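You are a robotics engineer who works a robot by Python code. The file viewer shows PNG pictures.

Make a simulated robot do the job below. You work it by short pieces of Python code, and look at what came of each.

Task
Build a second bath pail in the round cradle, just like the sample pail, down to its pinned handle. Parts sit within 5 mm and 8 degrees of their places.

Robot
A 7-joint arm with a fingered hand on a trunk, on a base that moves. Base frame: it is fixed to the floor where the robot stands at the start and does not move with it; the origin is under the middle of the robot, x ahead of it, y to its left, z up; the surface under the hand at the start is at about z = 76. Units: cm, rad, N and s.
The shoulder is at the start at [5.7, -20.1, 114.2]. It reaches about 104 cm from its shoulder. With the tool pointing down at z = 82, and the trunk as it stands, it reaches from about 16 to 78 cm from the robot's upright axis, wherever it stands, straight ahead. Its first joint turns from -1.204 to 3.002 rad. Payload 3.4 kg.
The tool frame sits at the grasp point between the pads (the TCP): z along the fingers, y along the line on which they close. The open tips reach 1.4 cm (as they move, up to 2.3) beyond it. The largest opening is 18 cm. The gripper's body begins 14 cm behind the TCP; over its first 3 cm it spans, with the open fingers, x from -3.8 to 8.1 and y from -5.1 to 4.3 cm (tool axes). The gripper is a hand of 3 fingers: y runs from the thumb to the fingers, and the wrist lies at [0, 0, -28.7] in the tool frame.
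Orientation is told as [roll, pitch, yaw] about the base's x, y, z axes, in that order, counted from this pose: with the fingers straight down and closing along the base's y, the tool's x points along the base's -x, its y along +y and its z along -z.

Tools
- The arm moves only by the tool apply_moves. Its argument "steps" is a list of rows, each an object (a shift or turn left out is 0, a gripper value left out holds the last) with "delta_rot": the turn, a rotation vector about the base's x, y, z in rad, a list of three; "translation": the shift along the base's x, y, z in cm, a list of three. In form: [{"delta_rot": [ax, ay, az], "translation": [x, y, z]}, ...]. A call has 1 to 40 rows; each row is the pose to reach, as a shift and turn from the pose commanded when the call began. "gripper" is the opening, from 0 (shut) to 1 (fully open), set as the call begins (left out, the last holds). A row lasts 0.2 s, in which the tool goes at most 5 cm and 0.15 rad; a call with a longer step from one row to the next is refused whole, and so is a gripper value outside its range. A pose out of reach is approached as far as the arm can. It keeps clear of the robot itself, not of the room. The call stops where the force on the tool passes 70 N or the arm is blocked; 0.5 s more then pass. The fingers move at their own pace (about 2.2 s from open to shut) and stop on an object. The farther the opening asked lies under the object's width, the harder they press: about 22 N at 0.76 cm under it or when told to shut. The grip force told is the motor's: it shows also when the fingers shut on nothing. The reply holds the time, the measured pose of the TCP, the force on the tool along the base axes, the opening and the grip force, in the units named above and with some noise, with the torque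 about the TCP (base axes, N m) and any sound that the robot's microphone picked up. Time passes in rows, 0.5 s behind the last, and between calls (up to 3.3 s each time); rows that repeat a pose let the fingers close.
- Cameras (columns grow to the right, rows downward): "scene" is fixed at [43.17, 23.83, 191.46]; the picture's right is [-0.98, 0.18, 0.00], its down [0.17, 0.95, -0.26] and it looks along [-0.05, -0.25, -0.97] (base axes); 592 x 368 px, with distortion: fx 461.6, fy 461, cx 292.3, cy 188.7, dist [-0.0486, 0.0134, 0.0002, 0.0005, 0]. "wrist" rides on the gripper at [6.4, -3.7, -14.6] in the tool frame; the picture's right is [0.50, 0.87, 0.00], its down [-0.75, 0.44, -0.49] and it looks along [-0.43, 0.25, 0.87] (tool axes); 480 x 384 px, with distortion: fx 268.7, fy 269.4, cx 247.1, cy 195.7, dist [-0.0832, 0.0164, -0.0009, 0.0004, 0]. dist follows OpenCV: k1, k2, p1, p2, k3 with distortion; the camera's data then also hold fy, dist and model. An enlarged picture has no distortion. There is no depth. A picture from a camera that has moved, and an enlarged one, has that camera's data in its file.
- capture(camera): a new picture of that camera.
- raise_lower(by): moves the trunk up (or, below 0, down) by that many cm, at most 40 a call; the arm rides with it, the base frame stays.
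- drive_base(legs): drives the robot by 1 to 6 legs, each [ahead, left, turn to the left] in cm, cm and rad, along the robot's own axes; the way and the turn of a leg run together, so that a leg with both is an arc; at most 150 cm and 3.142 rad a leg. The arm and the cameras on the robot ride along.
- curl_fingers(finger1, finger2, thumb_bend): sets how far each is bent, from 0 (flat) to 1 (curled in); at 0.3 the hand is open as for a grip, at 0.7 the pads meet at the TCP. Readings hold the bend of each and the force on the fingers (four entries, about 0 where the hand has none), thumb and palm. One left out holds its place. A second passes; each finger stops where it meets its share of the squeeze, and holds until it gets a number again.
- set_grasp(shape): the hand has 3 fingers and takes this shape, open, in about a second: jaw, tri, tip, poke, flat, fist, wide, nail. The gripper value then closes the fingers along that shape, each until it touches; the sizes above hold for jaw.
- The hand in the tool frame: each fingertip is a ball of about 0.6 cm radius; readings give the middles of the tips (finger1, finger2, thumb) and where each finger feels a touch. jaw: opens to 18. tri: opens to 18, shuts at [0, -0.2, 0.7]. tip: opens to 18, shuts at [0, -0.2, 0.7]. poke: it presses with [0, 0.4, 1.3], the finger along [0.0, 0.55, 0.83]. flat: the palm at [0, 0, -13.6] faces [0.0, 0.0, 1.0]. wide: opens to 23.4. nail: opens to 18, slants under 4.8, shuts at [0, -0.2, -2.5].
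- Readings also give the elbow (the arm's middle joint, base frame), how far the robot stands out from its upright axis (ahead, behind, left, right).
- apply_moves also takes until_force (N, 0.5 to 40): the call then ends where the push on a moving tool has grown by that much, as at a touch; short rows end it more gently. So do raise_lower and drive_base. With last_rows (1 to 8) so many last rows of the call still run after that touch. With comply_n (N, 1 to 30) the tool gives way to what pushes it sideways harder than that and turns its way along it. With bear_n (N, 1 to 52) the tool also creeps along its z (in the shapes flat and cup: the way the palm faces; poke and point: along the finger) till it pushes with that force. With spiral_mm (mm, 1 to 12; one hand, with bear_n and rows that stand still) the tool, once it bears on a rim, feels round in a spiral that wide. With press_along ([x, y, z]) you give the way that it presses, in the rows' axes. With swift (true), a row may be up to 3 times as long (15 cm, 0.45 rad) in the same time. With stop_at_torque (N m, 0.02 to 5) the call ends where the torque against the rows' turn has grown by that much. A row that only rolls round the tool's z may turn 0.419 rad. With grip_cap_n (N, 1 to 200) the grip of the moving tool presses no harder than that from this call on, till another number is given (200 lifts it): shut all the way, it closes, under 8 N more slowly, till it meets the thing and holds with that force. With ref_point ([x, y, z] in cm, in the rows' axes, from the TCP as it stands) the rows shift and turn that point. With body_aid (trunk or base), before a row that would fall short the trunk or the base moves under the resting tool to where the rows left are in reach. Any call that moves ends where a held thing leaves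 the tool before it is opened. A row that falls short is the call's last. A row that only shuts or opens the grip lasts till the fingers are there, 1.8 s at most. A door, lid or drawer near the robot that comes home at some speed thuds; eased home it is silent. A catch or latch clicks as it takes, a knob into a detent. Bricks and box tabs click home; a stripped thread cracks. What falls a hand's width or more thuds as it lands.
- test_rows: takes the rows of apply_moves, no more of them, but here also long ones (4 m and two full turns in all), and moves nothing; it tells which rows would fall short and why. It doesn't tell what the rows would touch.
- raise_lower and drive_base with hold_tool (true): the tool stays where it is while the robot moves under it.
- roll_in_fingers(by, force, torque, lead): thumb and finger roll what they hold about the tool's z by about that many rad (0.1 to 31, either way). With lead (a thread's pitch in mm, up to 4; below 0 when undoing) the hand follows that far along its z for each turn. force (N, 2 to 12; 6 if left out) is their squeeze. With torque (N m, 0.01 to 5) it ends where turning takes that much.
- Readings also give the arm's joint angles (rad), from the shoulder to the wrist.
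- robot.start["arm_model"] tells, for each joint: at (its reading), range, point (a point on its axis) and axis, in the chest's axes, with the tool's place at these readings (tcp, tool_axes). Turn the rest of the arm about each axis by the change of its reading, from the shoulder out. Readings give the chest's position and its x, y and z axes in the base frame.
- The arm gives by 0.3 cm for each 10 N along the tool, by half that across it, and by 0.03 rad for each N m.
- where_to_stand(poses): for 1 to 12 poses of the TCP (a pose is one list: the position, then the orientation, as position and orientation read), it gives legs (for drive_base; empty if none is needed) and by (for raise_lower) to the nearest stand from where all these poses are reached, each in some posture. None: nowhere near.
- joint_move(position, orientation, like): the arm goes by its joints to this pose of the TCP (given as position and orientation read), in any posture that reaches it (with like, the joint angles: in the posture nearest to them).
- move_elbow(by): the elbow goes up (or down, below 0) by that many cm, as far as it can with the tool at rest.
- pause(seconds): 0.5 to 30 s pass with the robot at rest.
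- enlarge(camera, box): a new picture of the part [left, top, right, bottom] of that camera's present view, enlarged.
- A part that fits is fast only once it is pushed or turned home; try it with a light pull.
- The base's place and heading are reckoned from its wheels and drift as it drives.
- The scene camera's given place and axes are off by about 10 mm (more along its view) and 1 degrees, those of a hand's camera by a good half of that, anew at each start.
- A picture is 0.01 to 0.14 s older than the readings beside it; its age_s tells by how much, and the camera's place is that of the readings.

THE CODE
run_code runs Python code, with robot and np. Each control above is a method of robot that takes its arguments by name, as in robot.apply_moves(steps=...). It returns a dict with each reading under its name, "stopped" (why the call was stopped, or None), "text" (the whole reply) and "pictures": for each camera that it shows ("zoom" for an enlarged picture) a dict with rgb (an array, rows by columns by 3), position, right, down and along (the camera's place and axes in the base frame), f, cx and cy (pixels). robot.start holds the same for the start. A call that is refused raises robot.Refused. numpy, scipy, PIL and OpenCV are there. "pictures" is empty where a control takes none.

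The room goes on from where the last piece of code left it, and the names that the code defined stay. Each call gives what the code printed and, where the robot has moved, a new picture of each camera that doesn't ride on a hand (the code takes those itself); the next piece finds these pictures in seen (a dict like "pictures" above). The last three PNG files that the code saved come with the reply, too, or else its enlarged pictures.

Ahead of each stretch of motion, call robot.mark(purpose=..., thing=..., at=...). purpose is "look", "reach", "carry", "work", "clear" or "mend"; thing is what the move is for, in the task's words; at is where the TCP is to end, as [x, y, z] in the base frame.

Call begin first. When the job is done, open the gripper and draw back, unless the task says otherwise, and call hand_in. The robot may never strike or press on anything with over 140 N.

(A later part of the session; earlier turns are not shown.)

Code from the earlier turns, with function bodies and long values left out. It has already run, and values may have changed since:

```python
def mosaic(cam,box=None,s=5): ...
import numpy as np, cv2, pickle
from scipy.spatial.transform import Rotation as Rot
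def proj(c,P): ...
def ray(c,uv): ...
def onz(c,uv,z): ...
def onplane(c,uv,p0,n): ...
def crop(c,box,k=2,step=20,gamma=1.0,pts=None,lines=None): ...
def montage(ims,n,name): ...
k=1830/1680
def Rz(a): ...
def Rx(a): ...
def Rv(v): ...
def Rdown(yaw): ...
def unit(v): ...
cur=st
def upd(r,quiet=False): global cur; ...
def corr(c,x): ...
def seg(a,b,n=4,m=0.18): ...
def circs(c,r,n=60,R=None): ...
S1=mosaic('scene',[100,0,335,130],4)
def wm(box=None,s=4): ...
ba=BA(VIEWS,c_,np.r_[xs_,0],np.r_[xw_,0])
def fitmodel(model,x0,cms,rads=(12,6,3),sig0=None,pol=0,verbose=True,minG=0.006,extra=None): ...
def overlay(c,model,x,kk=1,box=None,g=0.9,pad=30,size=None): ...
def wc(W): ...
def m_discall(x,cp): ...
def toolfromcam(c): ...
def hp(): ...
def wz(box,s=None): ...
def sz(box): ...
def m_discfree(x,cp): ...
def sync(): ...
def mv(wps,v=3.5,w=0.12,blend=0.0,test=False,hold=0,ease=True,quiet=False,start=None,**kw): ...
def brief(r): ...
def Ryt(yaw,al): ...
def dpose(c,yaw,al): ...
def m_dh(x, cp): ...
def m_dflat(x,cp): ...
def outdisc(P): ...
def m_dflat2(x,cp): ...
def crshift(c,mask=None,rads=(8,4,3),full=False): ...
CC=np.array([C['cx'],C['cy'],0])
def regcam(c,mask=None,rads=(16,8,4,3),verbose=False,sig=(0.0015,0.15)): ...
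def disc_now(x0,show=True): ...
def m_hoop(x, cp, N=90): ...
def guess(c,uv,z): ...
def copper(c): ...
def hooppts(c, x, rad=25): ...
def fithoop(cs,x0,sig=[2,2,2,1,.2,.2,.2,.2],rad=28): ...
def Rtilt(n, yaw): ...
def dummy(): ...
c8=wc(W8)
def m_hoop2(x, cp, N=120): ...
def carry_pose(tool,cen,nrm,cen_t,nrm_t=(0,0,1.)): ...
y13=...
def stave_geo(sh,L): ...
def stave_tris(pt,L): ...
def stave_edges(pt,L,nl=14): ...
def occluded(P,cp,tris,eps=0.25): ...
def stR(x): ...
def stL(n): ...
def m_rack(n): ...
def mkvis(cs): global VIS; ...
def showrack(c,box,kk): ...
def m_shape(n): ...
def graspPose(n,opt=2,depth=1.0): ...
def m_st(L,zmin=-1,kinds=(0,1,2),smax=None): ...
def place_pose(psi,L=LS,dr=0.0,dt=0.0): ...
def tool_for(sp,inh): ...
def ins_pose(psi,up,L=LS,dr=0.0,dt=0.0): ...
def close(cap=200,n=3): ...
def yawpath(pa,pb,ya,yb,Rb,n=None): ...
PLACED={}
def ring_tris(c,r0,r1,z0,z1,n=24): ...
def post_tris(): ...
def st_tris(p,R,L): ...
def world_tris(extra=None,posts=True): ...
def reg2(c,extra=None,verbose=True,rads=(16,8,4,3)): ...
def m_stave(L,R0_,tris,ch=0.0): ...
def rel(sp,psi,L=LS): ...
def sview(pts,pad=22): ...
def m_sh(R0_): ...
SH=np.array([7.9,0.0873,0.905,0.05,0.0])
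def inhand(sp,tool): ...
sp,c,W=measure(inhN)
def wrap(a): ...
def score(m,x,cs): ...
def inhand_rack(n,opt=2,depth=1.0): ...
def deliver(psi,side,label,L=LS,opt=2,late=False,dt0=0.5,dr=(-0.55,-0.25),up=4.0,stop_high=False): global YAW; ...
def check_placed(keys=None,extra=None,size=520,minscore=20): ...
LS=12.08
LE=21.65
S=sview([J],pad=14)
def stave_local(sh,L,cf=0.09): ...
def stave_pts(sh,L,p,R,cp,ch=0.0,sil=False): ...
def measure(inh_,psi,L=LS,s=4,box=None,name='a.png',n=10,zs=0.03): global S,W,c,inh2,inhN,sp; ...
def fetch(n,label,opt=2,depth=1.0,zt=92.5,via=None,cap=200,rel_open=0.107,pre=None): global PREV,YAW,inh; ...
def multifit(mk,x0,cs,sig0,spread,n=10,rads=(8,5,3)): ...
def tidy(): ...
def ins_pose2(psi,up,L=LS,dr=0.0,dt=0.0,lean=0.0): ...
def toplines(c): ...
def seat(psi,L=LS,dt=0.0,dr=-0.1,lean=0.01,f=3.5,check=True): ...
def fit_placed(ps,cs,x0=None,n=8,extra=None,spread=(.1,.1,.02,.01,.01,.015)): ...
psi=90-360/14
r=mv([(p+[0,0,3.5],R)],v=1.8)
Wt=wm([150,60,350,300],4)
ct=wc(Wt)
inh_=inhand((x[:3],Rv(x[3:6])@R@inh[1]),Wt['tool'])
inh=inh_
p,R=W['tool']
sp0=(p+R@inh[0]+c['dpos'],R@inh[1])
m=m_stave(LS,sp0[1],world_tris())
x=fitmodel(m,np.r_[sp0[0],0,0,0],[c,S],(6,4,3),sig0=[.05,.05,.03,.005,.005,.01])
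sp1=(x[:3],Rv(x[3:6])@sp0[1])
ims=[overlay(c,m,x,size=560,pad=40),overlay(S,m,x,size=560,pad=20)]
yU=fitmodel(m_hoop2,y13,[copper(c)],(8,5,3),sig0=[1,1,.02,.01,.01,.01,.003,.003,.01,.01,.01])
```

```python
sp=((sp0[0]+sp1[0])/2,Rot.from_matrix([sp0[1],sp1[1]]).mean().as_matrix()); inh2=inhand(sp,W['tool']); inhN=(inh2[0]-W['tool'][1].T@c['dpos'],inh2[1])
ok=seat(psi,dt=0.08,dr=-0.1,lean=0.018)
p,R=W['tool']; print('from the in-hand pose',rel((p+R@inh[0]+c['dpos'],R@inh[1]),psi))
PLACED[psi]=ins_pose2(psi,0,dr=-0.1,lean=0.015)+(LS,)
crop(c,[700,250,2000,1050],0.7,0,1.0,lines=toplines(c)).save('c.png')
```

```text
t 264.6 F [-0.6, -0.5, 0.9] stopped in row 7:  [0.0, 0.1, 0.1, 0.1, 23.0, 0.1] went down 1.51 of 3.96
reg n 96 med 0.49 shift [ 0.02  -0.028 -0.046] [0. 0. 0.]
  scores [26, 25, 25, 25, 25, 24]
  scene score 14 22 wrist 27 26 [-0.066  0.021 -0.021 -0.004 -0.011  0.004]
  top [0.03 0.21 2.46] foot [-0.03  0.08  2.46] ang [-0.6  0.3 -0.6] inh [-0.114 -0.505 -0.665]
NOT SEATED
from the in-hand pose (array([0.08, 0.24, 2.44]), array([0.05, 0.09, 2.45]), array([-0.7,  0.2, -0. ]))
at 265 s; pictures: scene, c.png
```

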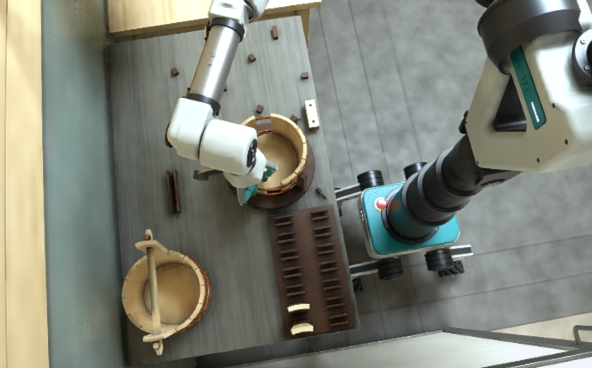

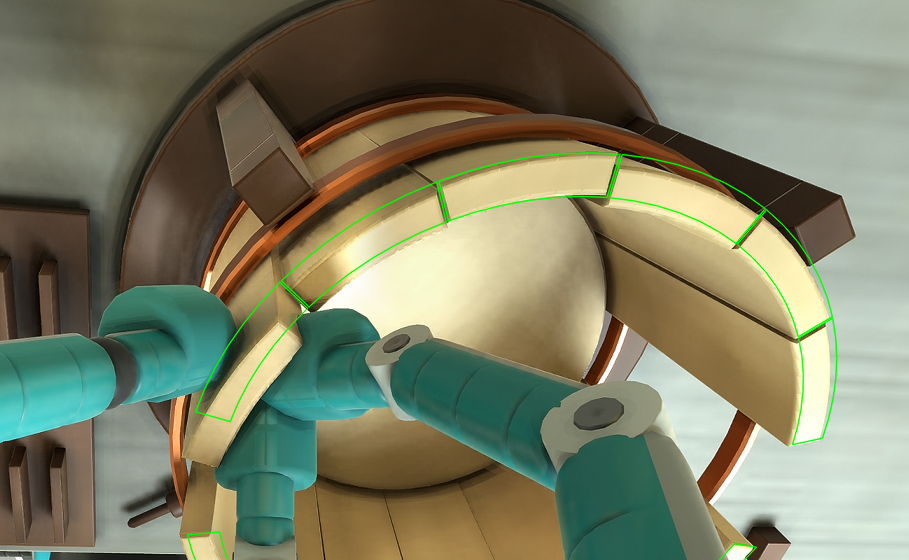

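```python
PLACED.pop(psi)
robot.mark(purpose='mend',thing='stave 12',at=[46.5,-4.9,88.6])
tool=W['tool']
wps=[tool_for(ins_pose2(psi,2.8,dr=-0.19,dt=0.04,lean=0.016),inh2),tool_for(ins_pose2(psi,-0.3,dr=-0.17,dt=0.04,lean=0.02),inh2)]
r=mv(wps,v=[0.25,0.4],start=tool,ease=False,until_force=3.5); print((tool[0]-hp()[0]))
measure(inhN,psi,n=4,name='c.png')
p,R=W['tool']; print('from the in-hand pose',rel((p+R@inh[0]+c['dpos'],R@inh[1]),psi))
PLACED[psi]=ins_pose2(psi,0,dr=-0.1,lean=0.015)+(LS,)
crop(c,[700,250,2000,1150],0.7,0,1.0,lines=toplines(c)).save('c.png')
```

```text
t=267.4 p [46.55, -5.73, 88.74] o [0.12, -0.015, 2.718] F [0.6, -0.3, 1.1] M [0.01, -0.03, -0.01] w 0.82 ff [0.0, 0.0, 0.0, 0.1, 23.3, 0.1] STOP: stopped in row 10: the force on the tool changed by as much as was asked; the commanded pose now lies on the row's line, as far along as the tool got
    touch [None, None, [0.01, -0.9, 0.57]]
    stopped in row 10 the force on the tool changed by as much as was asked; the commanded pose now lies on the row's line, as far along as the tool got
[0.272 0.335 2.308]
reg n 97 med 0.52 shift [ 0.051 -0.018 -0.035] [ 0.     0.    -0.001]
  scores [20, 20, 20, 20, 19, 19]
  scene score 17 16 wrist 21 21 [0.002 0.    0.004 0.    0.    0.001]
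  top [-0.06  0.01  0.14] foot [ 0.09 -0.23  0.14] ang [-1.1 -0.7  0.3] inh [-0.115 -0.494 -0.674]
from the in-hand pose (array([-0.  ,  0.06,  0.11]), array([ 0.02, -0.27,  0.12]), array([-1.6, -0.1,  0.9]))
at 267 s; pictures: scene, c.png
```

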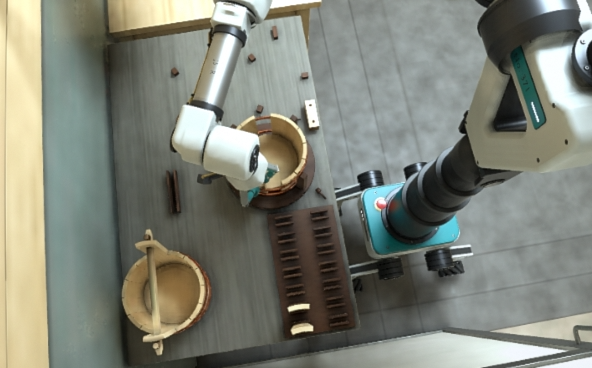

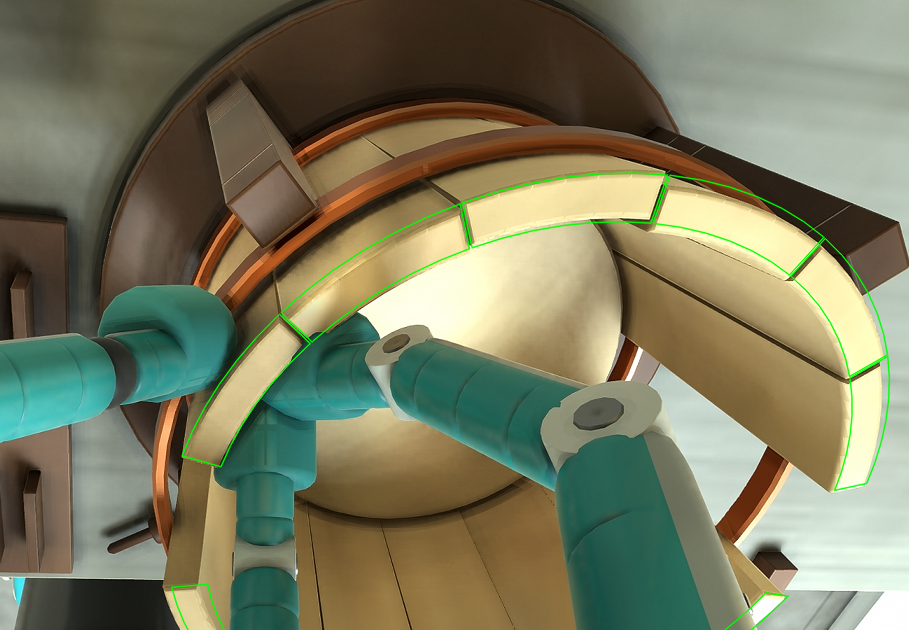

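```python
psi=270.0
p,R=hp()
fetch('L6','ear stave 1',depth=1.1,zt=93,via=[(45,4,101.5),(42.5,14,102.5)])
print(cur['fingertips'])
deliver(psi,1,'ear stave 1',L=LE,dr=(0.0,0.0),dt0=0.0,late=True,stop_high=True); measure(inh,psi,L=LE,zs=0.1)
crop(c,[500,20,1500,900],0.6,0,1.1,lines=toplines(c)).save('c.png'); tidy()
```

```text
14 every row is in reach
t=274.0 p [42.21, 22.49, 97.88] o [-0.001, 0.001, 3.134] F [0.1, -0.16, 0.3] M [-0.01, -0.01, 0.0] w 1.03 ff [20.2, 20.1, 0.1, 0.0, 25.0, 0.1]  
    touch [[0.34, 0.22, 0.69], [-0.16, 0.3, 0.46], [-0.02, -0.8, 0.55]]
  scores [41, 41, 41, 41, 41, 41]
in hand [-0.013 -0.338 -0.672] rack off [ 0.294 -0.103  0.324  0.004  0.009  0.015]
[[0.53, 0.41, 0.48], [-0.38, 0.49, 0.52], [0.12, -1.09, 0.59]]
19 every row is in reach
t=278.3 p [42.76, -23.56, 111.19] o [-0.082, 0.012, 3.118] F [-0.1, 0.5, 0.0] M [-0.01, -0.01, 0.02] w 1.11 ff [18.9, 18.7, 0.1, 0.0, 28.5, 0.0]  
    touch [[0.45, 0.07, 0.8], [-0.2, -0.01, 0.52], [0.03, -0.99, 0.6]]
q [1.447, 1.112, -1.216, 1.967, -1.494, 1.745, -0.691]
reg n 75 med 0.28 shift [-0.028  0.062 -0.069] [-0.    -0.001 -0.   ]
  scores [48, 48, 48, 48, 48, 48]
  scene score 55 58 wrist 49 46 [ 0.007  0.003  0.021  0.    -0.001  0.001]
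  top [ 0.04 -0.21 13.04] foot [-0.25 -0.18 13.04] ang [0.1 0.8 0.3] inh [-0.019 -0.588 -0.616]
at 278 s; pictures: scene, a.png
```

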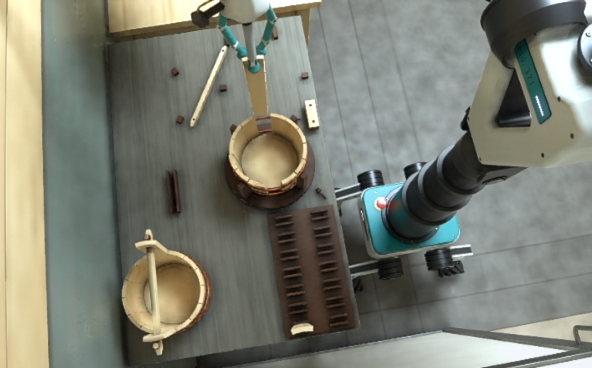

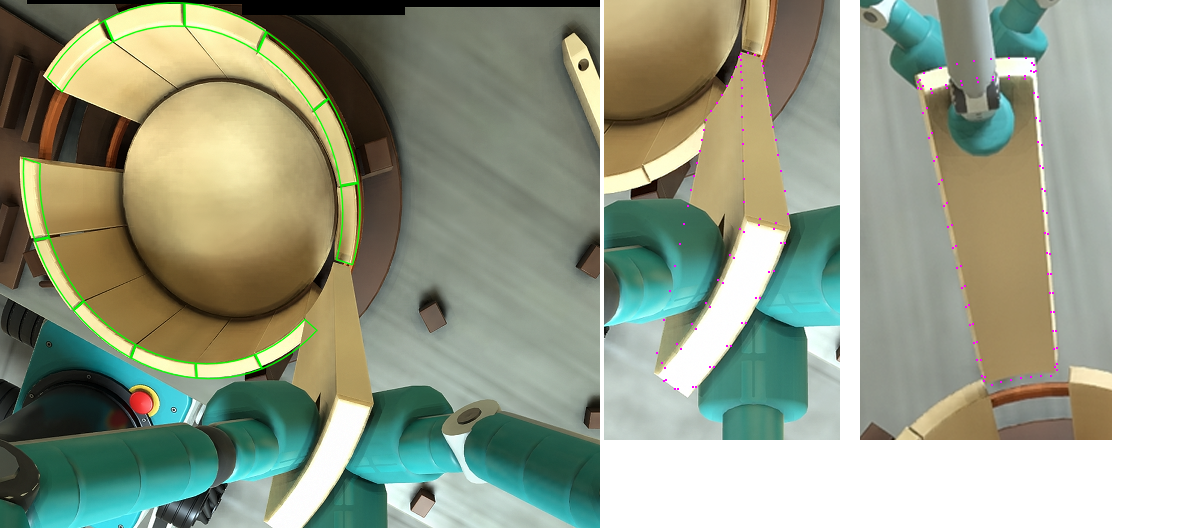

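```python
S2=corr(mosaic('scene',[222,95,318,205],6),ba.xs); ear=st_tris(*sp,LE)
for ps in list(PLACED):
    s_,m_,x_=fit_placed(ps,[c,S2],n=2,extra=ear); PLACED[ps]=s_+(LS,)
def slot(psi,a,b):
    pt=stave_geo(SH,LS); P0,R0_=place_pose(psi); out=[]
    for ps,u in((a,-1),(b,1)):
        p_,R_,_=PLACED[ps]
        for s_ in(LS,3.0):
            out.append([((p_+R_@pt(s_,u,o)-P0)@R0_-pt(s_,-u,o))[0].round(2) for o in(0,1)])
    return out
keys=sorted(PLACED,key=lambda a:a%360); print([round(a%360) for a in keys])
print('slot 270',slot(270,keys[8],keys[9]),' slot 90',slot(90,keys[2],keys[3]))
f=sp[0]-sp[1][:,2]*LE; Sf=sview([f],pad=14); m=m_stave(LE,sp[1],world_tris())
overlay(Sf,m,np.r_[sp[0],0,0,0],box=[100,0,500,373],kk=1.6).save('a.png')
```

```text
scores [94, 94, 94, 93]
  296: top [ 0.03 -0.16  0.09] foot [0.05 0.04 0.09] ang [ 0.9 -0.1  1.1]
  scores [52, 49, 48, 47]
  321: top [ 0.08 -0.11  0.14] foot [ 0.07 -0.05  0.14] ang [ 0.3  0.  -0.6]
  scores [62, 61, 61, 59]
  347: top [ 0.02 -0.12  0.09] foot [-0.06 -0.    0.09] ang [0.6 0.4 0.7]
  scores [58, 57, 56, 30]
  13: top [-0.02  0.07  0.09] foot [-0.08 -0.04  0.09] ang [-0.5  0.3  0.3]
  scores [47, 47, 46, 24]
  39: top [-0.03  0.05  0.13] foot [-0.13  0.05  0.13] ang [0.  0.5 2.1]
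  scores [70, 70, 69, 69]
  244: top [-0.   -0.15  0.1 ] foot [0.07 0.08 0.11] ang [ 1.1 -0.3 -0.9]
  scores [56, 56, 55, 54]
  219: top [-0.04 -0.12  0.19] foot [0.02 0.01 0.19] ang [ 0.6 -0.3  0.5]
  scores [50, 50, 50, 50]
  167: top [-0.06  0.12  0.01] foot [ 0.03 -0.06  0.01] ang [-0.9 -0.4  0.1]
  scores [54, 54, 54, 53]
  141: top [-0.04  0.14  0.12] foot [-0.02 -0.36  0.13] ang [-2.4 -0.1 -0.6]
  scores [56, 56, 56, 56]
  193: top [ 0.01  0.05 -0.  ] foot [-0.02 -0.12 -0.  ] ang [-0.8  0.2  2.3]
  scores [72, 71, 70, 68]
  116: top [0.05 0.18 0.12] foot [ 0.01 -0.04  0.12] ang [-1.   0.2 -1.7]
  scores [64, 64, 61, 52]
  64: top [-0.12  0.2   0.1 ] foot [-0.12 -0.05  0.1 ] ang [-1.2 -0.   0.5]
[13, 39, 64, 116, 141, 167, 193, 219, 244, 296, 321, 347]
slot 270 [[np.float64(-0.01), np.float64(0.0)], [np.float64(0.11), np.float64(0.12)], [np.float64(0.04), np.float64(0.02)], [np.float64(-0.01), np.float64(-0.03)]]  slot 90 [[np.float64(0.03), np.float64(0.02)], [np.float64(-0.05), np.float64(-0.06)], [np.float64(-0.08), np.float64(-0.05)], [np.float64(-0.04), np.float64(-0.01)]]
at 278 s; pictures: a.png
```

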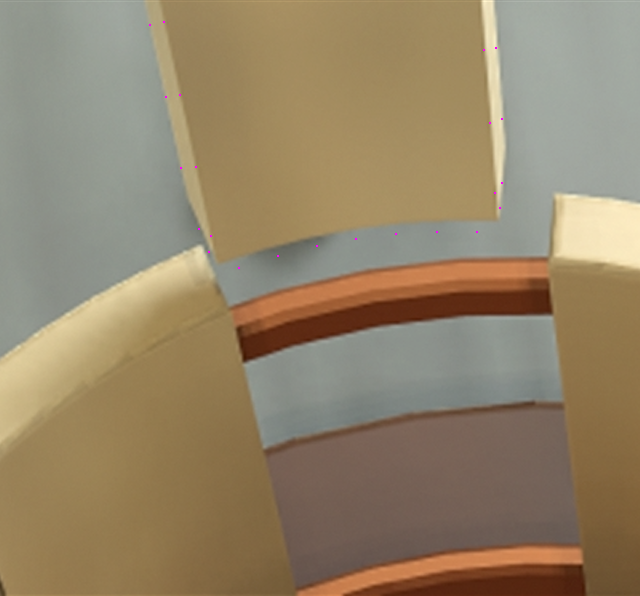

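```python
LE=21.5
sp=(sp[0]+sp[1][:,2]*0.15,sp[1]); tool=W['tool']; inh2=inhand(sp,tool); inhN=(inh2[0]-tool[1].T@c['dpos'],inh2[1]); print(rel(sp,psi,LE))
def ear_in(psi,dt=0.0,dr0=0.0):
    tool=W['tool']
    wps=[tool_for(ins_pose(psi,12.7,LE,dr=dr0,dt=dt),inh2),tool_for(ins_pose(psi,11.5,LE,dr=dr0,dt=dt),inh2),tool_for(ins_pose(psi,10.4,LE,dr=-0.3,dt=dt),inh2),tool_for(ins_pose(psi,8,LE,dr=-0.3,dt=dt),inh2),tool_for(ins_pose(psi,4.0,LE,dr=-0.15,dt=dt),inh2)]
    r=mv(wps,v=[0.25,0.35,0.4,0.5,0.5],start=tool,ease=False,until_force=3); print('down',(tool[0]-hp()[0])[2])
    measure(inhN,psi,L=LE,zs=0.05); crop(c,[500,20,1500,900],0.6,0,1.1,lines=toplines(c)).save('c.png'); tidy()
ear_in(psi,dt=0.04)
```

```text
(array([ 0.04, -0.21, 13.34]), array([-0.24, -0.18, 13.34]), array([0.1, 0.8, 0.3]))
t=283.1 p [42.74, -23.07, 101.88] o [-0.084, 0.002, 3.116] F [-0.1, 0.9, -0.2] M [-0.01, 0.02, -0.01] w 1.19 ff [18.5, 18.7, 0.0, 0.0, 28.9, 0.0]  
    touch [[0.43, -0.01, 0.65], [-0.2, 0.05, 0.53], [0.01, -1.08, 0.56]]
down 9.397052201627929
reg n 54 med 0.32 shift [0.075 0.006 0.07 ] [ 0. -0. -0.]
  scores [37, 37, 37, 37, 37, 37]
  scene score 53 55 wrist 42 42 [-0.008  0.    -0.007 -0.    -0.    -0.001]
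  top [ 0.08 -0.02  3.93] foot [ 0.02 -0.16  3.93] ang [-0.4  0.2 -0.1] inh [-0.011 -0.57  -0.637]
at 283 s; pictures: scene, a.png
```

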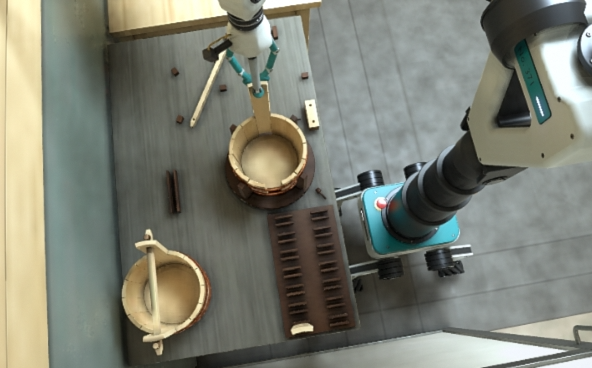

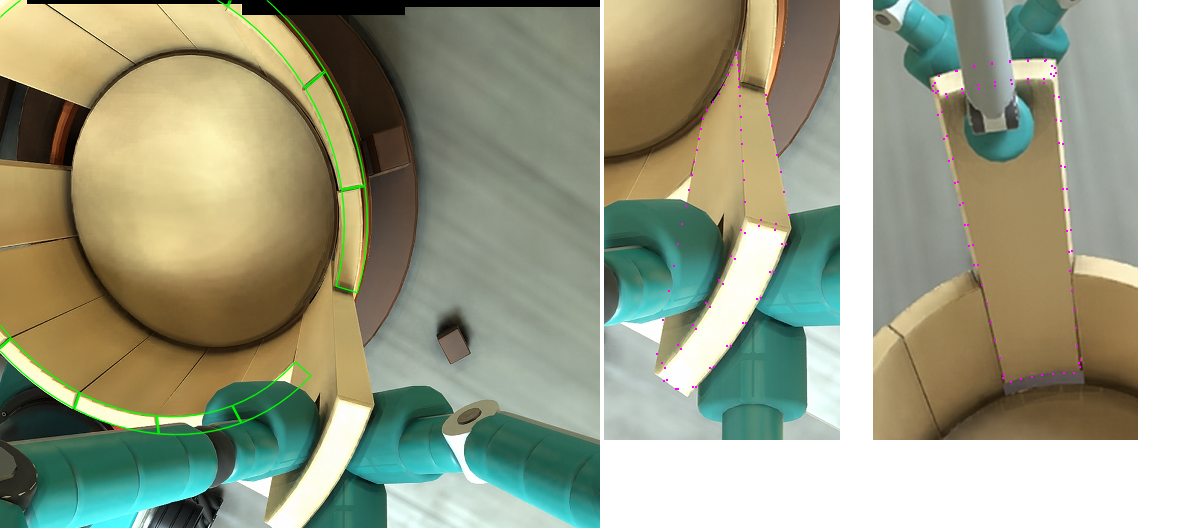

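```python
ok=seat(psi,L=LE,dt=0.02,dr=-0.14,lean=0.012,f=4.5)
crop(c,[500,20,1500,900],0.6,0,1.1,lines=toplines(c)).save('c.png')
```

```text
t 285.8 F [-0.7, -0.3, 0.6] stopped in row 10: [19.1, 19.2, 0.0, 0.0, 29.4, 0.0] went down 3.7 of 3.93
reg n 54 med 0.32 shift [-0.024 -0.044  0.058] [-0.001  0.     0.   ]
  scores [32, 32, 32, 31, 31, 31]
  scene score 34 34 wrist 30 29 [-0.003 -0.002 -0.004  0.001 -0.002  0.001]
  top [-0.05  0.08  0.22] foot [ 0.09 -0.06  0.22] ang [-0.4 -0.4 -0.1] inh [-0.016 -0.557 -0.634]
at 286 s; pictures: scene, c.png
```

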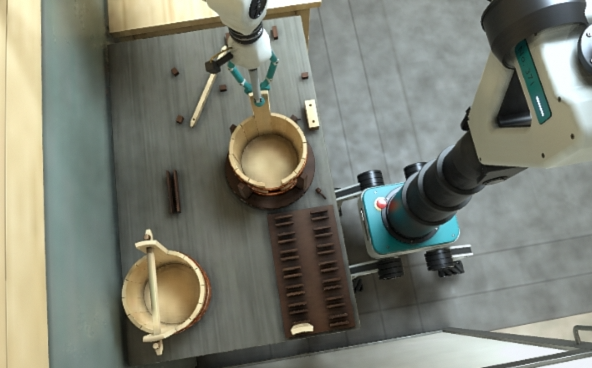

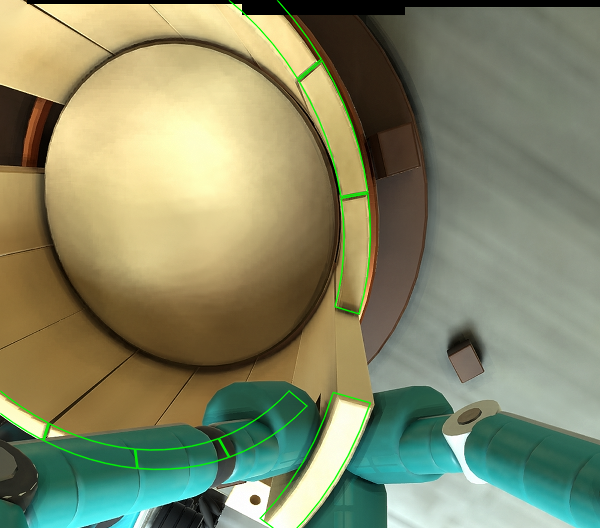

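```python
psi=90.0
fetch('L7','ear stave 2',depth=1.1,zt=102)
deliver(psi,1,'ear stave 2',L=LE,dr=(0.1,0.1),dt0=0.0,late=False,stop_high=True); measure(inh,psi,L=LE,zs=0.1)
crop(c,[500,20,1500,900],0.6,0,1.1,lines=toplines(c)).save('c.png'); tidy()
```

```text
18 every row is in reach
t=293.2 p [42.25, 26.74, 97.89] o [-0.002, 0.003, 3.127] F [0.06, -0.09, 0.01] M [0.01, 0.0, -0.05] w 1.06 ff [19.9, 20.9, 0.1, 0.0, 25.6, 0.1]  
    touch [[0.13, 0.29, 0.51], [-0.15, 0.35, 0.55], [0.0, -0.66, 0.61]]
  scores [46, 46, 46, 46, 46, 46]
in hand [ 0.056 -0.304 -0.59 ] rack off [ 0.119 -0.135  0.301  0.     0.002 -0.026]
26 every row is in reach
t=299.0 p [43.22, -2.05, 111.24] o [-0.088, 0.012, 0.016] F [0.6, 0.1, -0.5] M [0.04, 0.0, 0.0] w 1.08 ff [17.7, 18.9, 0.1, 0.0, 29.5, 0.1]  
    touch [[0.18, 0.13, 0.67], [-0.23, -0.01, 0.76], [-0.02, -1.02, 0.59]]
q [1.752, 0.461, -1.573, 1.777, -1.417, 1.702, 2.873]
reg n 69 med 0.33 shift [ 0.01   0.131 -0.076] [-0.  0. -0.]
  scores [44, 43, 43, 43, 43, 43]
  scene score 11 15 wrist 44 41 [ 0.011  0.005 -0.022 -0.    -0.001 -0.002]
  top [ 0.15 -0.14 13.35] foot [ 0.22 -0.11 13.35] ang [ 0.1 -0.2  1.3] inh [ 0.12  -0.563 -0.634]
at 299 s; pictures: scene, a.png
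```

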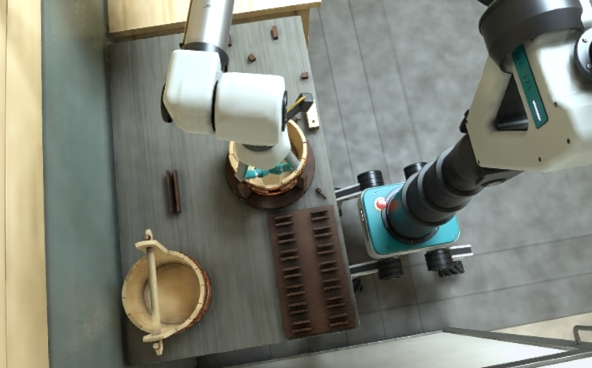

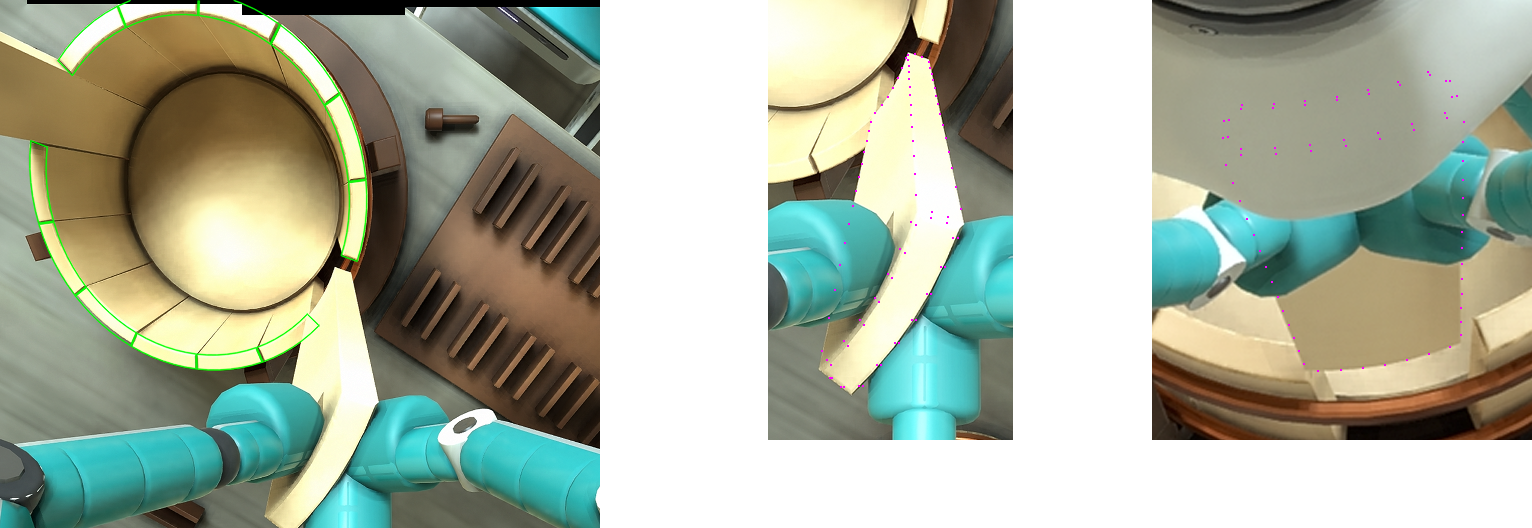

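```python
S2=corr(mosaic('scene',[222,95,318,205],6),ba.xs); ear=st_tris(*sp,LE)
for ps in [keys[1],keys[2],keys[3],keys[4]]:
    s_,m_,x_=fit_placed(ps,[c,S2],n=4,extra=ear); PLACED[ps]=s_+(LS,)
print('slot 90',np.array(slot(90,keys[2],keys[3])).tolist())
f=sp[0]-sp[1][:,2]*LE; Sf=sview([f],pad=16); m=m_stave(LE,sp[1],world_tris())
def curlines(c):
    lines=[]
    for ps,(p_,R_,L_) in PLACED.items():
        pt=stave_geo(SH,L_); u=np.linspace(-1,1,7); lines.append(proj(c,p_+np.vstack([pt(L_,u,1),pt(L_,u[::-1],0),pt(L_,u[:1],1)])@R_.T))
    return lines
Sf2=dict(Sf); Sf2['rgb']=np.array(crop(Sf,[0,0,592,373],1,0,1.3,lines=curlines(Sf)))
montage([overlay(Sf2,m,np.r_[sp[0],0,0,0],box=[50,0,550,373],kk=1.4),crop(c,[850,380,1150,660],1.9,0,1.6,lines=curlines(c))],2,'a.png')
```

```text
scores [44, 44, 44, 44, 44, 44]
  39: top [-0.02  0.01  0.2 ] foot [-0.02 -0.13  0.2 ] ang [-0.6 -0.  -0.4]
  scores [68, 67, 67, 66, 66, 66]
  64: top [-0.12  0.04  0.14] foot [-0.06 -0.1   0.14] ang [-0.7 -0.3  0.6]
  scores [63, 62, 62, 62, 62, 62]
  116: top [-0.04  0.06  0.18] foot [ 0.03 -0.12  0.18] ang [-0.8 -0.3  0.2]
  scores [46, 46, 46, 46, 46, 46]
  141: top [-0.07  0.1   0.05] foot [ 0.06 -0.04  0.05] ang [-0.7 -0.6  1.1]
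slot 90 [[-0.04, -0.05], [-0.04, -0.05], [-0.12, -0.12], [-0.01, -0.02]]
at 299 s; pictures: a.png
```

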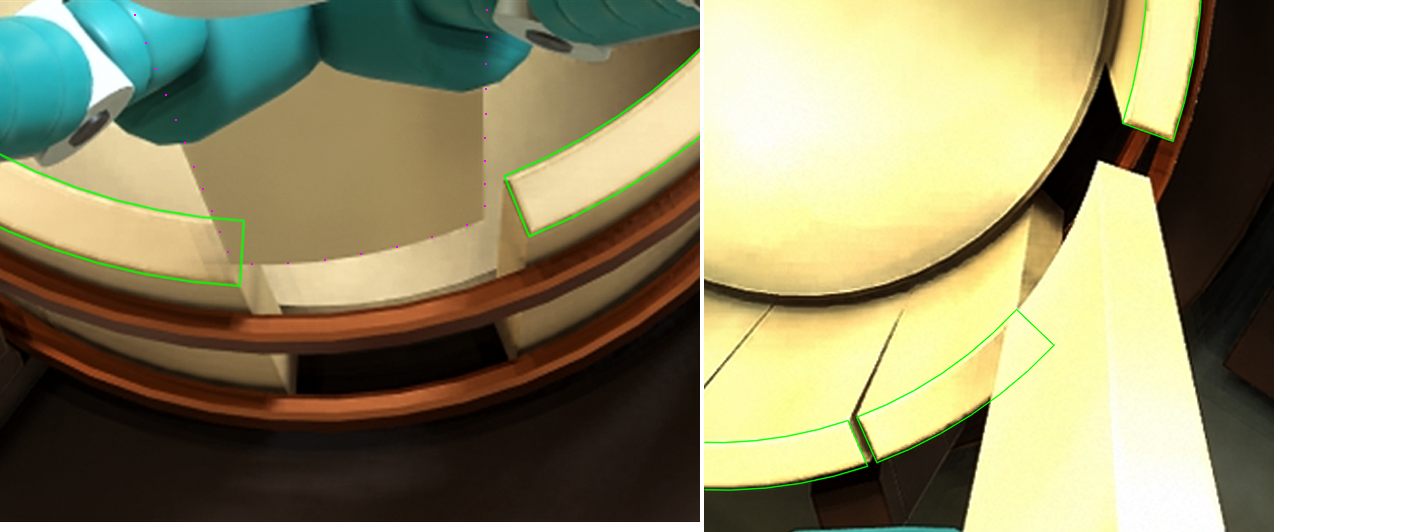

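```python
ear_in(psi,dt=-0.1,dr0=0.02)
```

```text
t=303.9 p [42.82, -2.83, 101.93] o [-0.085, 0.013, -0.004] F [-0.3, 0.1, -0.7] M [0.04, -0.02, 0.02] w 1.06 ff [18.5, 20.5, 0.0, 0.1, 29.7, 0.1]  
    touch [[0.2, 0.05, 0.88], [-0.22, 0.09, 0.76], [-0.04, -0.98, 0.59]]
down 9.296280760153138
reg n 50 med 0.26 shift [-0.124  0.102 -0.103] [0. 0. 0.]
  scores [42, 42, 42, 42, 42, 42]
  scene score 6 7 wrist 43 43 [-0.002 -0.     0.004 -0.    -0.    -0.   ]
  top [-0.11 -0.07  3.92] foot [-0.11 -0.17  3.92] ang [-0.2 -0.  -0.2] inh [ 0.088 -0.537 -0.559]
at 304 s; pictures: scene, a.png
```

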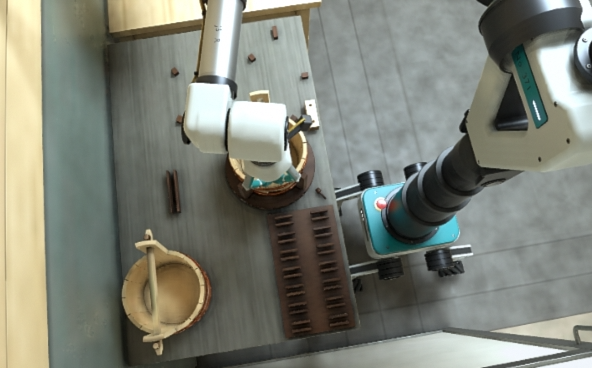

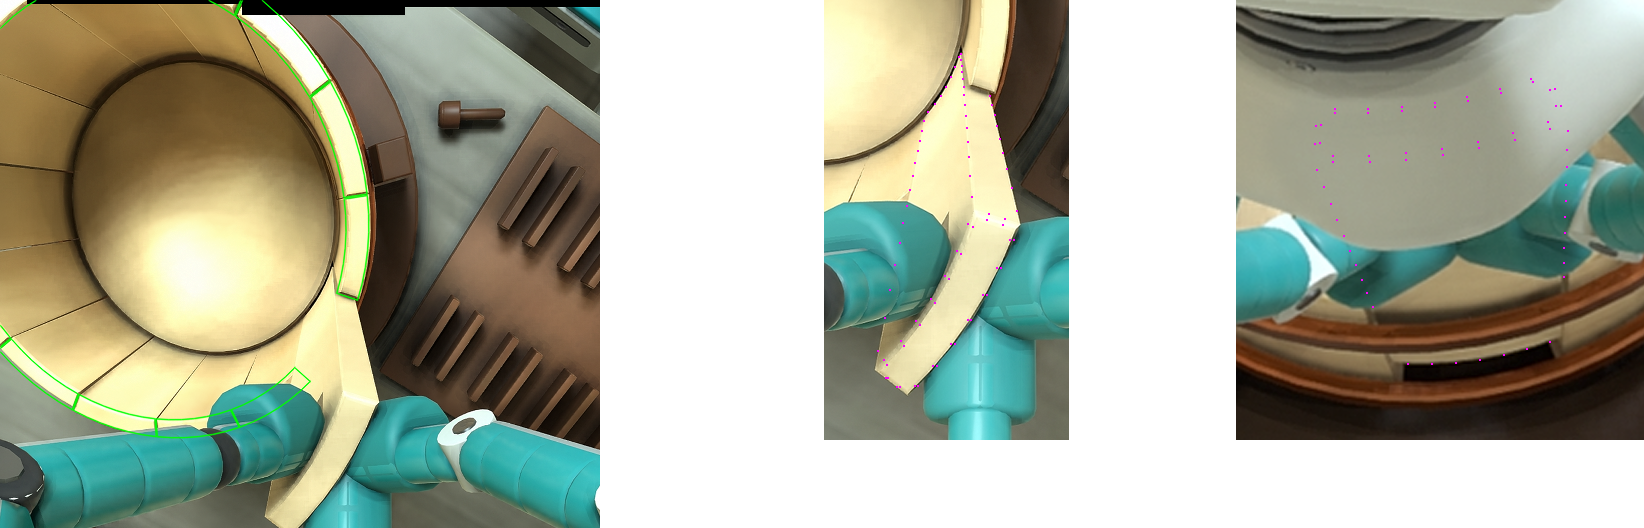

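```python
ok=seat(psi,L=LE,dt=-0.04,dr=-0.17,lean=0.012,f=6)
crop(c,[400,20,1400,950],0.7,0,1.1,lines=toplines(c)).save('c.png')
```

```text
t 306.7 F [-0.2, 0.8, 0.9] stopped in row 10: [19.2, 20.8, 0.0, 0.0, 30.1, 0.0] went down 3.9 of 3.92
reg n 50 med 0.35 shift [-0.077 -0.033  0.103] [ 0. -0. -0.]
  scores [33, 33, 33, 33, 33, 33]
  scene score 6 7 wrist 33 33 [-0.003 -0.002  0.01  -0.     0.001  0.   ]
  top [0.04 0.1  0.24] foot [ 0.01 -0.02  0.24] ang [-0.3  0.1 -0.4] inh [ 0.066 -0.535 -0.575]
at 307 s; pictures: scene, c.png
```

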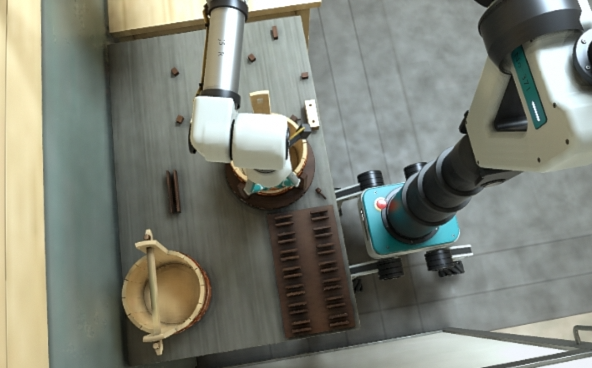

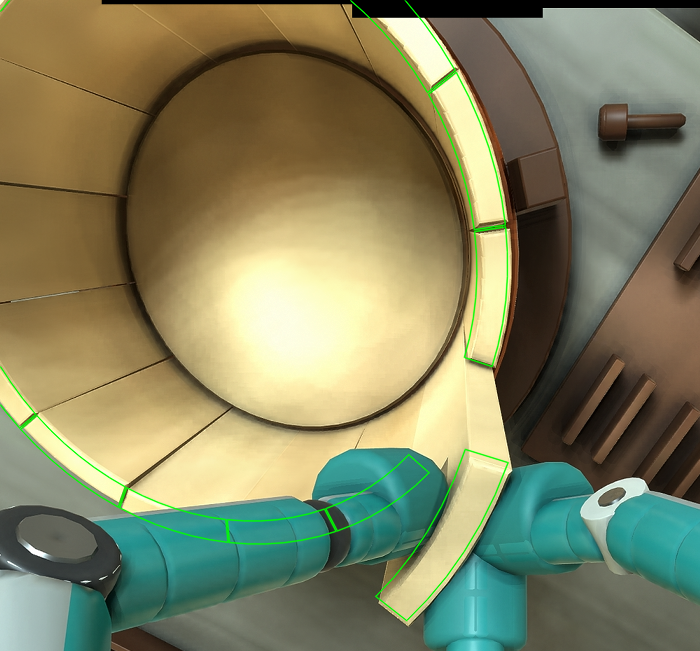

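```python
cS=ba.cam('S0'); cW0,cW1,cW2,cW5=[ba.cam(n) for n in('W0','W1','W2','W5')]
# cabinet front edge: plane through the scene line, cut by wrist rays
n=np.cross(ray(cS,np.array([150,222])*k),ray(cS,np.array([1325,75])*k))
for uv in[(515,730),(640,560),(800,330)]: print('cab edge',onplane(c8,np.array(uv)/0.6,cS['position'],n))
for z in(78,80,84): print(z,'box base',onz(c8,np.array([(640,758),(810,612)])/0.6,z).round(0).tolist())
montage([crop(cW1,[830,20,930,200],3.5,20,1.8),crop(cW2,[1540,0,1800,160],2.6,20,1.8),crop(cW5,[570,110,760,300],3.3,20,2.0),crop(cW1,[1600,1380,1720,1530],4,20,2.0)],2,'a.png')
```

```text
cab edge [ 47.963 -54.314  81.793]
cab edge [ 60.129 -58.463  76.57 ]
cab edge [ 74.16  -67.183  65.109]
78 box base [[38.0, -70.0, 78.0], [61.0, -70.0, 78.0]]
80 box base [[43.0, -67.0, 80.0], [63.0, -67.0, 80.0]]
84 box base [[52.0, -61.0, 84.0], [67.0, -61.0, 84.0]]
at 307 s; pictures: a.png
```

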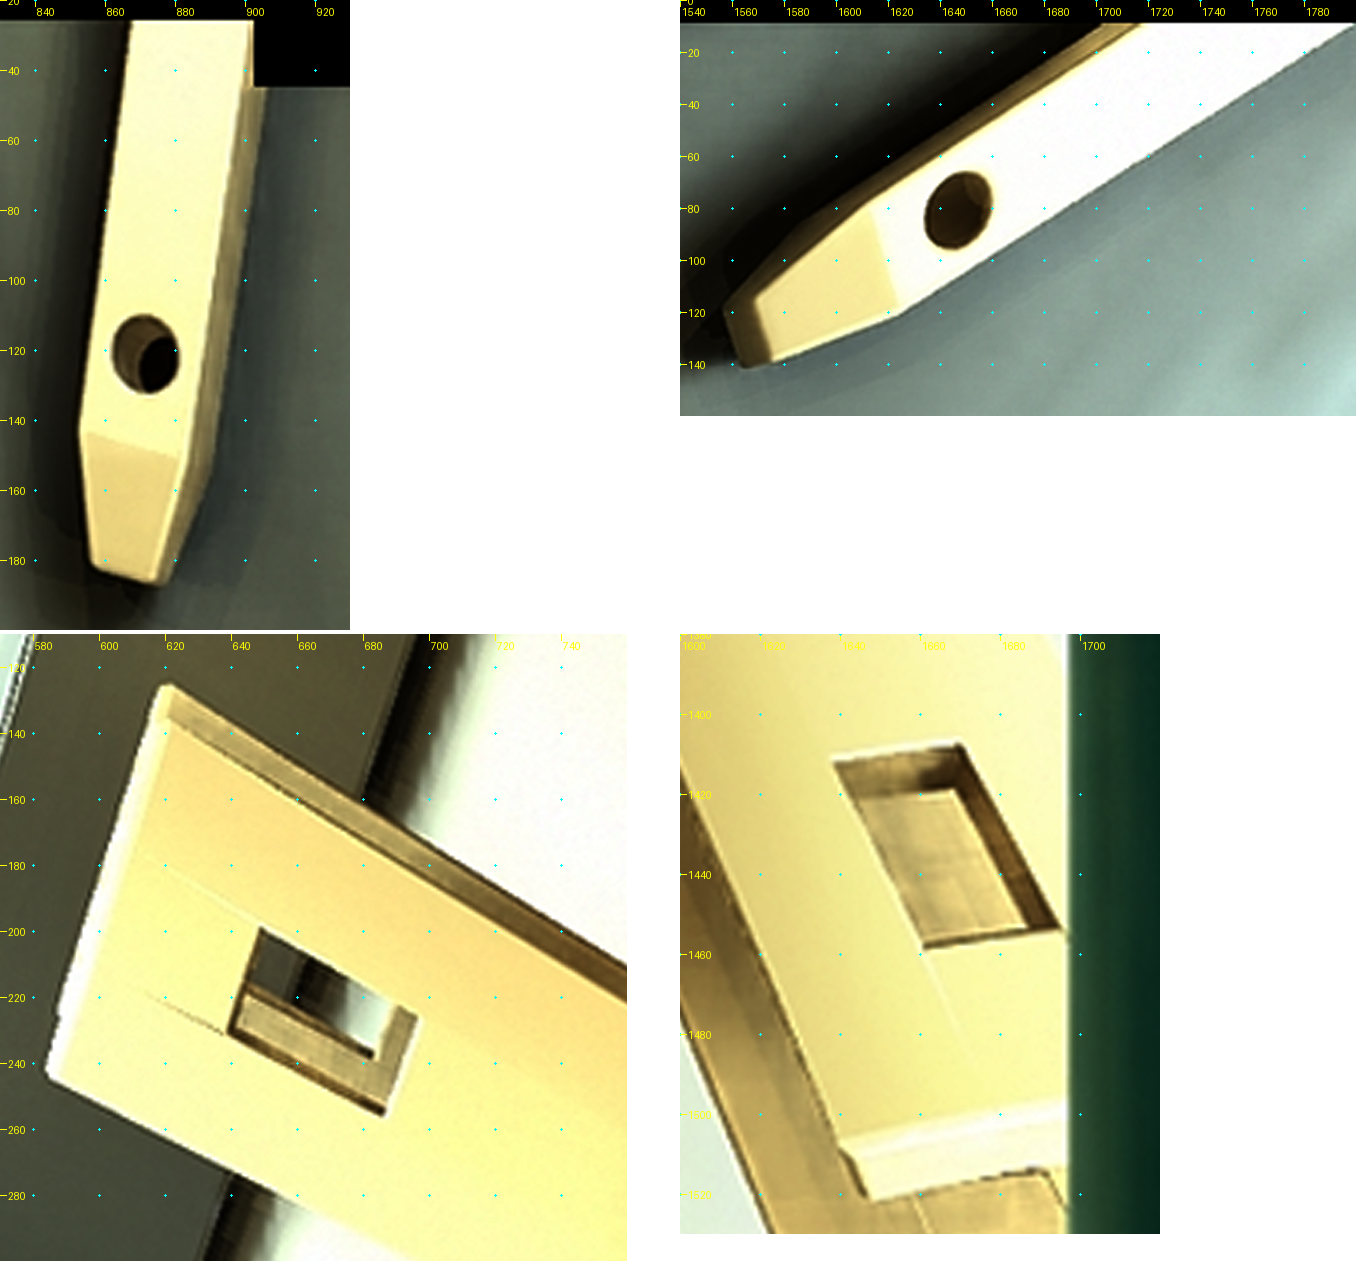

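```python
ey=np.array([0,1.,0])
print('hole W5',onplane(cW5,np.array([(649,199),(697,223),(687,256),(639,231)],float),[0,22.68,0],ey).round(2).tolist())
print('hole W1',onplane(cW1,np.array([(1638.5,1411.5),(1670.5,1407),(1695,1454),(1661,1459)]),[0,22.68,0],ey).round(2).tolist())
print('top W5',onplane(cW5,np.array([(618,135),(586,243)],float),[0,22.9,0],ey).round(2).tolist(), 'top W1',onplane(cW1,np.array([(1640,1508)],float),[0,22.9,0],ey).round(2).tolist())
BAR=dict(L=24.9,w=1.2,h=1.6,tl=1.2,tw=0.7,th=0.9,hx=10.68,hr=0.31)
def bar_local(b):
    L,w,h,tl,tw,th=b['L']/2,b['w']/2,b['h']/2,b['tl'],b['tw']/2,b['th']/2
    P=[];T=[];N=[]
    def add(a,bb,n,n1,n2,m=.15):
        p,t=seg(a,bb,n,m); P.append(p);T.append(t);N.append(np.repeat(np.array([unit(n1),unit(n2)])[None],n,0))
    for sx in(-1,1):
        for sz_ in(-1,1):
            add([sx*w,-L+tl,sz_*h],[sx*w,L-tl,sz_*h],30,[sx,0,0],[0,0,sz_],.02)
            for e in(-1,1): add([sx*w,e*(L-tl),sz_*h],[sx*tw,e*L,sz_*th],3,[sx*tl,e*(w-tw),0],[0,e*(h-th),sz_*tl],.25)
    for e in(-1,1):
        for s_ in(-1,1):
            add([-tw,e*L,s_*th],[tw,e*L,s_*th],3,[0,e,0],[0,e*(h-th),s_*tl],.28); add([s_*tw,e*L,-th],[s_*tw,e*L,th],3,[0,e,0],[s_*tl,e*(w-tw),0],.28)
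        add([-w,e*(L-tl),h],[w,e*(L-tl),h],3,[0,0,1],[0,0,1],.28)
        p,t=circs([0,e*b['hx'],h],b['hr'],10); P.append(p);T.append(t);N.append(np.repeat(np.array([[0,0,1.],[0,0,1.]])[None],10,0))
    return np.vstack(P),np.vstack(T),np.vstack(N)
def bar_pts(b,p,R,cp):
    P,T,N=bar_local(b); P=p+P@R.T; N=N@R.T; v=cp-P; v/=np.linalg.norm(v,axis=1,keepdims=True)
    return P,T@R.T,((N*v[:,None]).sum(-1)>0.05).any(1)
h1=ba.tp['hole']; h2=onz(cW0,np.array([305.,21.]),h1[2]); print(h1,h2,np.linalg.norm(h1-h2))
bk=['L','w','h','tl','tw','th','hx','hr']
def m_bar(x,cp):
    b=dict(zip(bk,x[4:])); return bar_pts(b,np.r_[x[:2],x[2]-b['h']/2],Rz(x[3]),cp)
d=h1-h2; x0=np.r_[((h1+h2)/2)[:2],h1[2],np.arctan2(-d[0],d[1]),[BAR[q] for q in bk]]
S1c=corr(S1,ba.xs)
xb_=fitmodel(m_bar,x0,[cS,cW0,cW1,cW2,S1c],(8,5,3,3),sig0=[.3,.3,.1,.02,.5,.2,.2,.3,.2,.2,.3,.1]); print(xb_[:4],dict(zip(bk,xb_[4:].round(2))))
montage([overlay(cW2,m_bar,xb_,box=[1540,0,1800,160],kk=2.2),overlay(cW0,m_bar,xb_,box=[620,440,800,600],kk=2.2),crop(sz([100,0,340,110]),[0,0,592,373],1,0)],3,'a.png')
```

```text
hole W5 [[42.39, 22.68, 96.53], [42.5, 22.68, 94.62], [41.17, 22.68, 94.56], [41.12, 22.68, 96.5]]
hole W1 [[42.45, 22.68, 94.64], [41.2, 22.68, 94.65], [41.21, 22.68, 96.62], [42.5, 22.68, 96.62]]
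top W5 [[43.87, 22.9, 98.22], [39.68, 22.9, 98.14]] top W1 [[44.0, 22.9, 98.18]]
[ 60.543 -28.279  77.554] [ 50.446 -47.045  77.554] 21.310476559097683
  n 94 med 0.35;  n 127 med 0.2;  n 40 med 0.17;  n 47 med 0.27;  n 134 med 0.15;
[ 55.489 -37.671  77.551  -0.494] {'L': np.float64(25.02), 'w': np.float64(1.09), 'h': np.float64(1.57), 'tl': np.float64(1.09), 'tw': np.float64(0.64), 'th': np.float64(0.77), 'hx': np.float64(10.67), 'hr': np.float64(0.31)}
at 307 s; pictures: a.png
```

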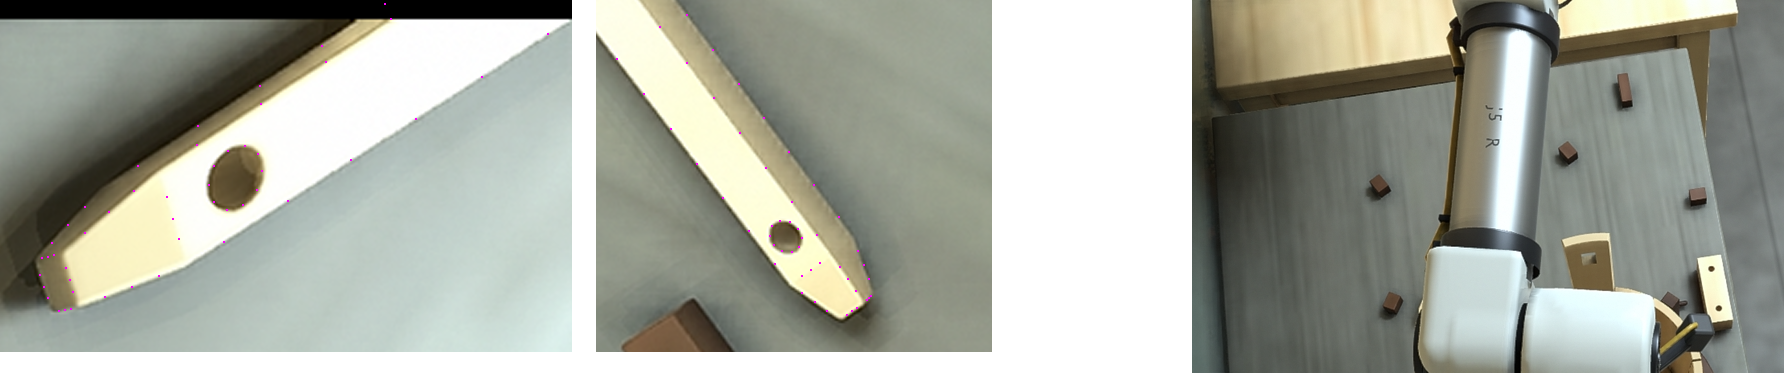

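```python
BAR=dict(zip(bk,xb_[4:])); BAR.update(w=1.1,h=1.6,L=25.0)
pb=np.r_[xb_[:2],xb_[2]-0.8]; Rb=Rz(xb_[3]); TH=np.radians(20)
def Rbar(Rb,th=TH): return Rb@Rx(th)@Rdown(np.pi/2)
Rg=Rbar(Rb); print(Rg[:,2])
gp=pb-Rb[:,1]*(12.5-1.8)+[0,0,0.05]
G=(gp-Rg@[0,-1.1,0.6],Rg); print(G[0])
p,R=hp()
wps=[(p-R[:,2]*3.2-R[:,1]*0.15,R),(np.array([47,-15,102.5]),Rdown(0.3)),(np.array([51,-33,100]),Rbar(Rz(-0.8),TH*0.4)),(G[0]+[0.5,1.5,10],Rg),(G[0]+[0,0,3.5],Rg)]
if mv(wps+[G],v=[1.8,4,4,3.5,2.5,2],w=0.14,blend=0.9,test=True):
    robot.mark(purpose='clear',thing='ear stave 2',at=[float(v) for v in wps[0][0]])
    upd(robot.apply_moves(steps=[{}],gripper=0.107),True)
    robot.mark(purpose='reach',thing='handle bar',at=[float(v) for v in G[0]])
    r=mv(wps,v=[1.8,4,4,3.5,2.5],w=0.14,blend=0.9); print(r['joint angles'],r['elbow'],r['stands out'])
    r=upd(robot.curl_fingers(finger1=0.69,finger2=0.69,thumb_bend=0.6)); print(r['fingertips'],r['bend'])
    W=wm(None,3); W['tool']=toolfromcam(W); c=wc(W)
    def m_barp(R0_,vis=None):
        def m(x,cp):
            P,T,V=bar_pts(BAR,x[:3],Rv(x[3:6])@R0_,cp)
            return P,T,(V if vis is None else V&vis(P,cp))
        return m
    m=m_barp(Rb); x=multifit(lambda:m,np.r_[pb,0,0,0],[c],[.3,.3,.1,.003,.003,.01],np.array([.1,.1,.05,0,0,.003]),n=3); print(x-np.r_[pb,0,0,0],W['tool'][0]-G[0])
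    overlay(c,m,x,box=[200,100,1400,1200],kk=.7).save('a.png')
```

```text
[ 0.162  0.301 -0.94 ]
[ 49.352 -46.752  77.365]
21 every row is in reach
t=311.6 p [48.54, -26.32, 100.63] o [0.014, -0.1, 0.668] F [-0.6, -0.4, 0.0] M [-0.03, -0.03, -0.02] w 2.61 ff [0.0, 0.0, 0.1, 0.1, 0.1, 0.0] STOP: stopped in row 11: the arm was blocked; the commanded pose is now the measured one
    the forearm leant on something, up to 58 N 
    hardest press of base, trunk or arm so far 38 N
    stops so far 1
    stopped in row 11 the arm was blocked; the commanded pose is now the measured one
[1.578, 1.129, -1.625, 1.845, -1.585, 1.417, 1.618] [21.77, -53.28, 131.61] [55.6, 25.6, 23.9, 61.6]
t=312.5 p [48.46, -26.17, 100.54] o [0.013, -0.098, 0.67] F [-0.07, 0.0, -0.08] M [0.01, -0.02, 0.01] w 1.87 ff [0.0, 0.0, 0.0, 0.0, 0.1, 0.0]  
    hardest press of base, trunk or arm so far 38 N
    stops so far 1
[[0.83, 0.41, 0.69], [-0.83, 0.31, 0.82], [0.05, -2.96, 0.82]] [0.69, 0.69, 0.6]
  scores [76, 76, 76, 76, 75, 75]
[ 0.133 -0.021 -0.168 -0.003 -0.002  0.   ] [-0.901 20.777 23.284]
at 313 s; hardest press of base, trunk or arm so far: 38 N; pictures: scene, a.png
```

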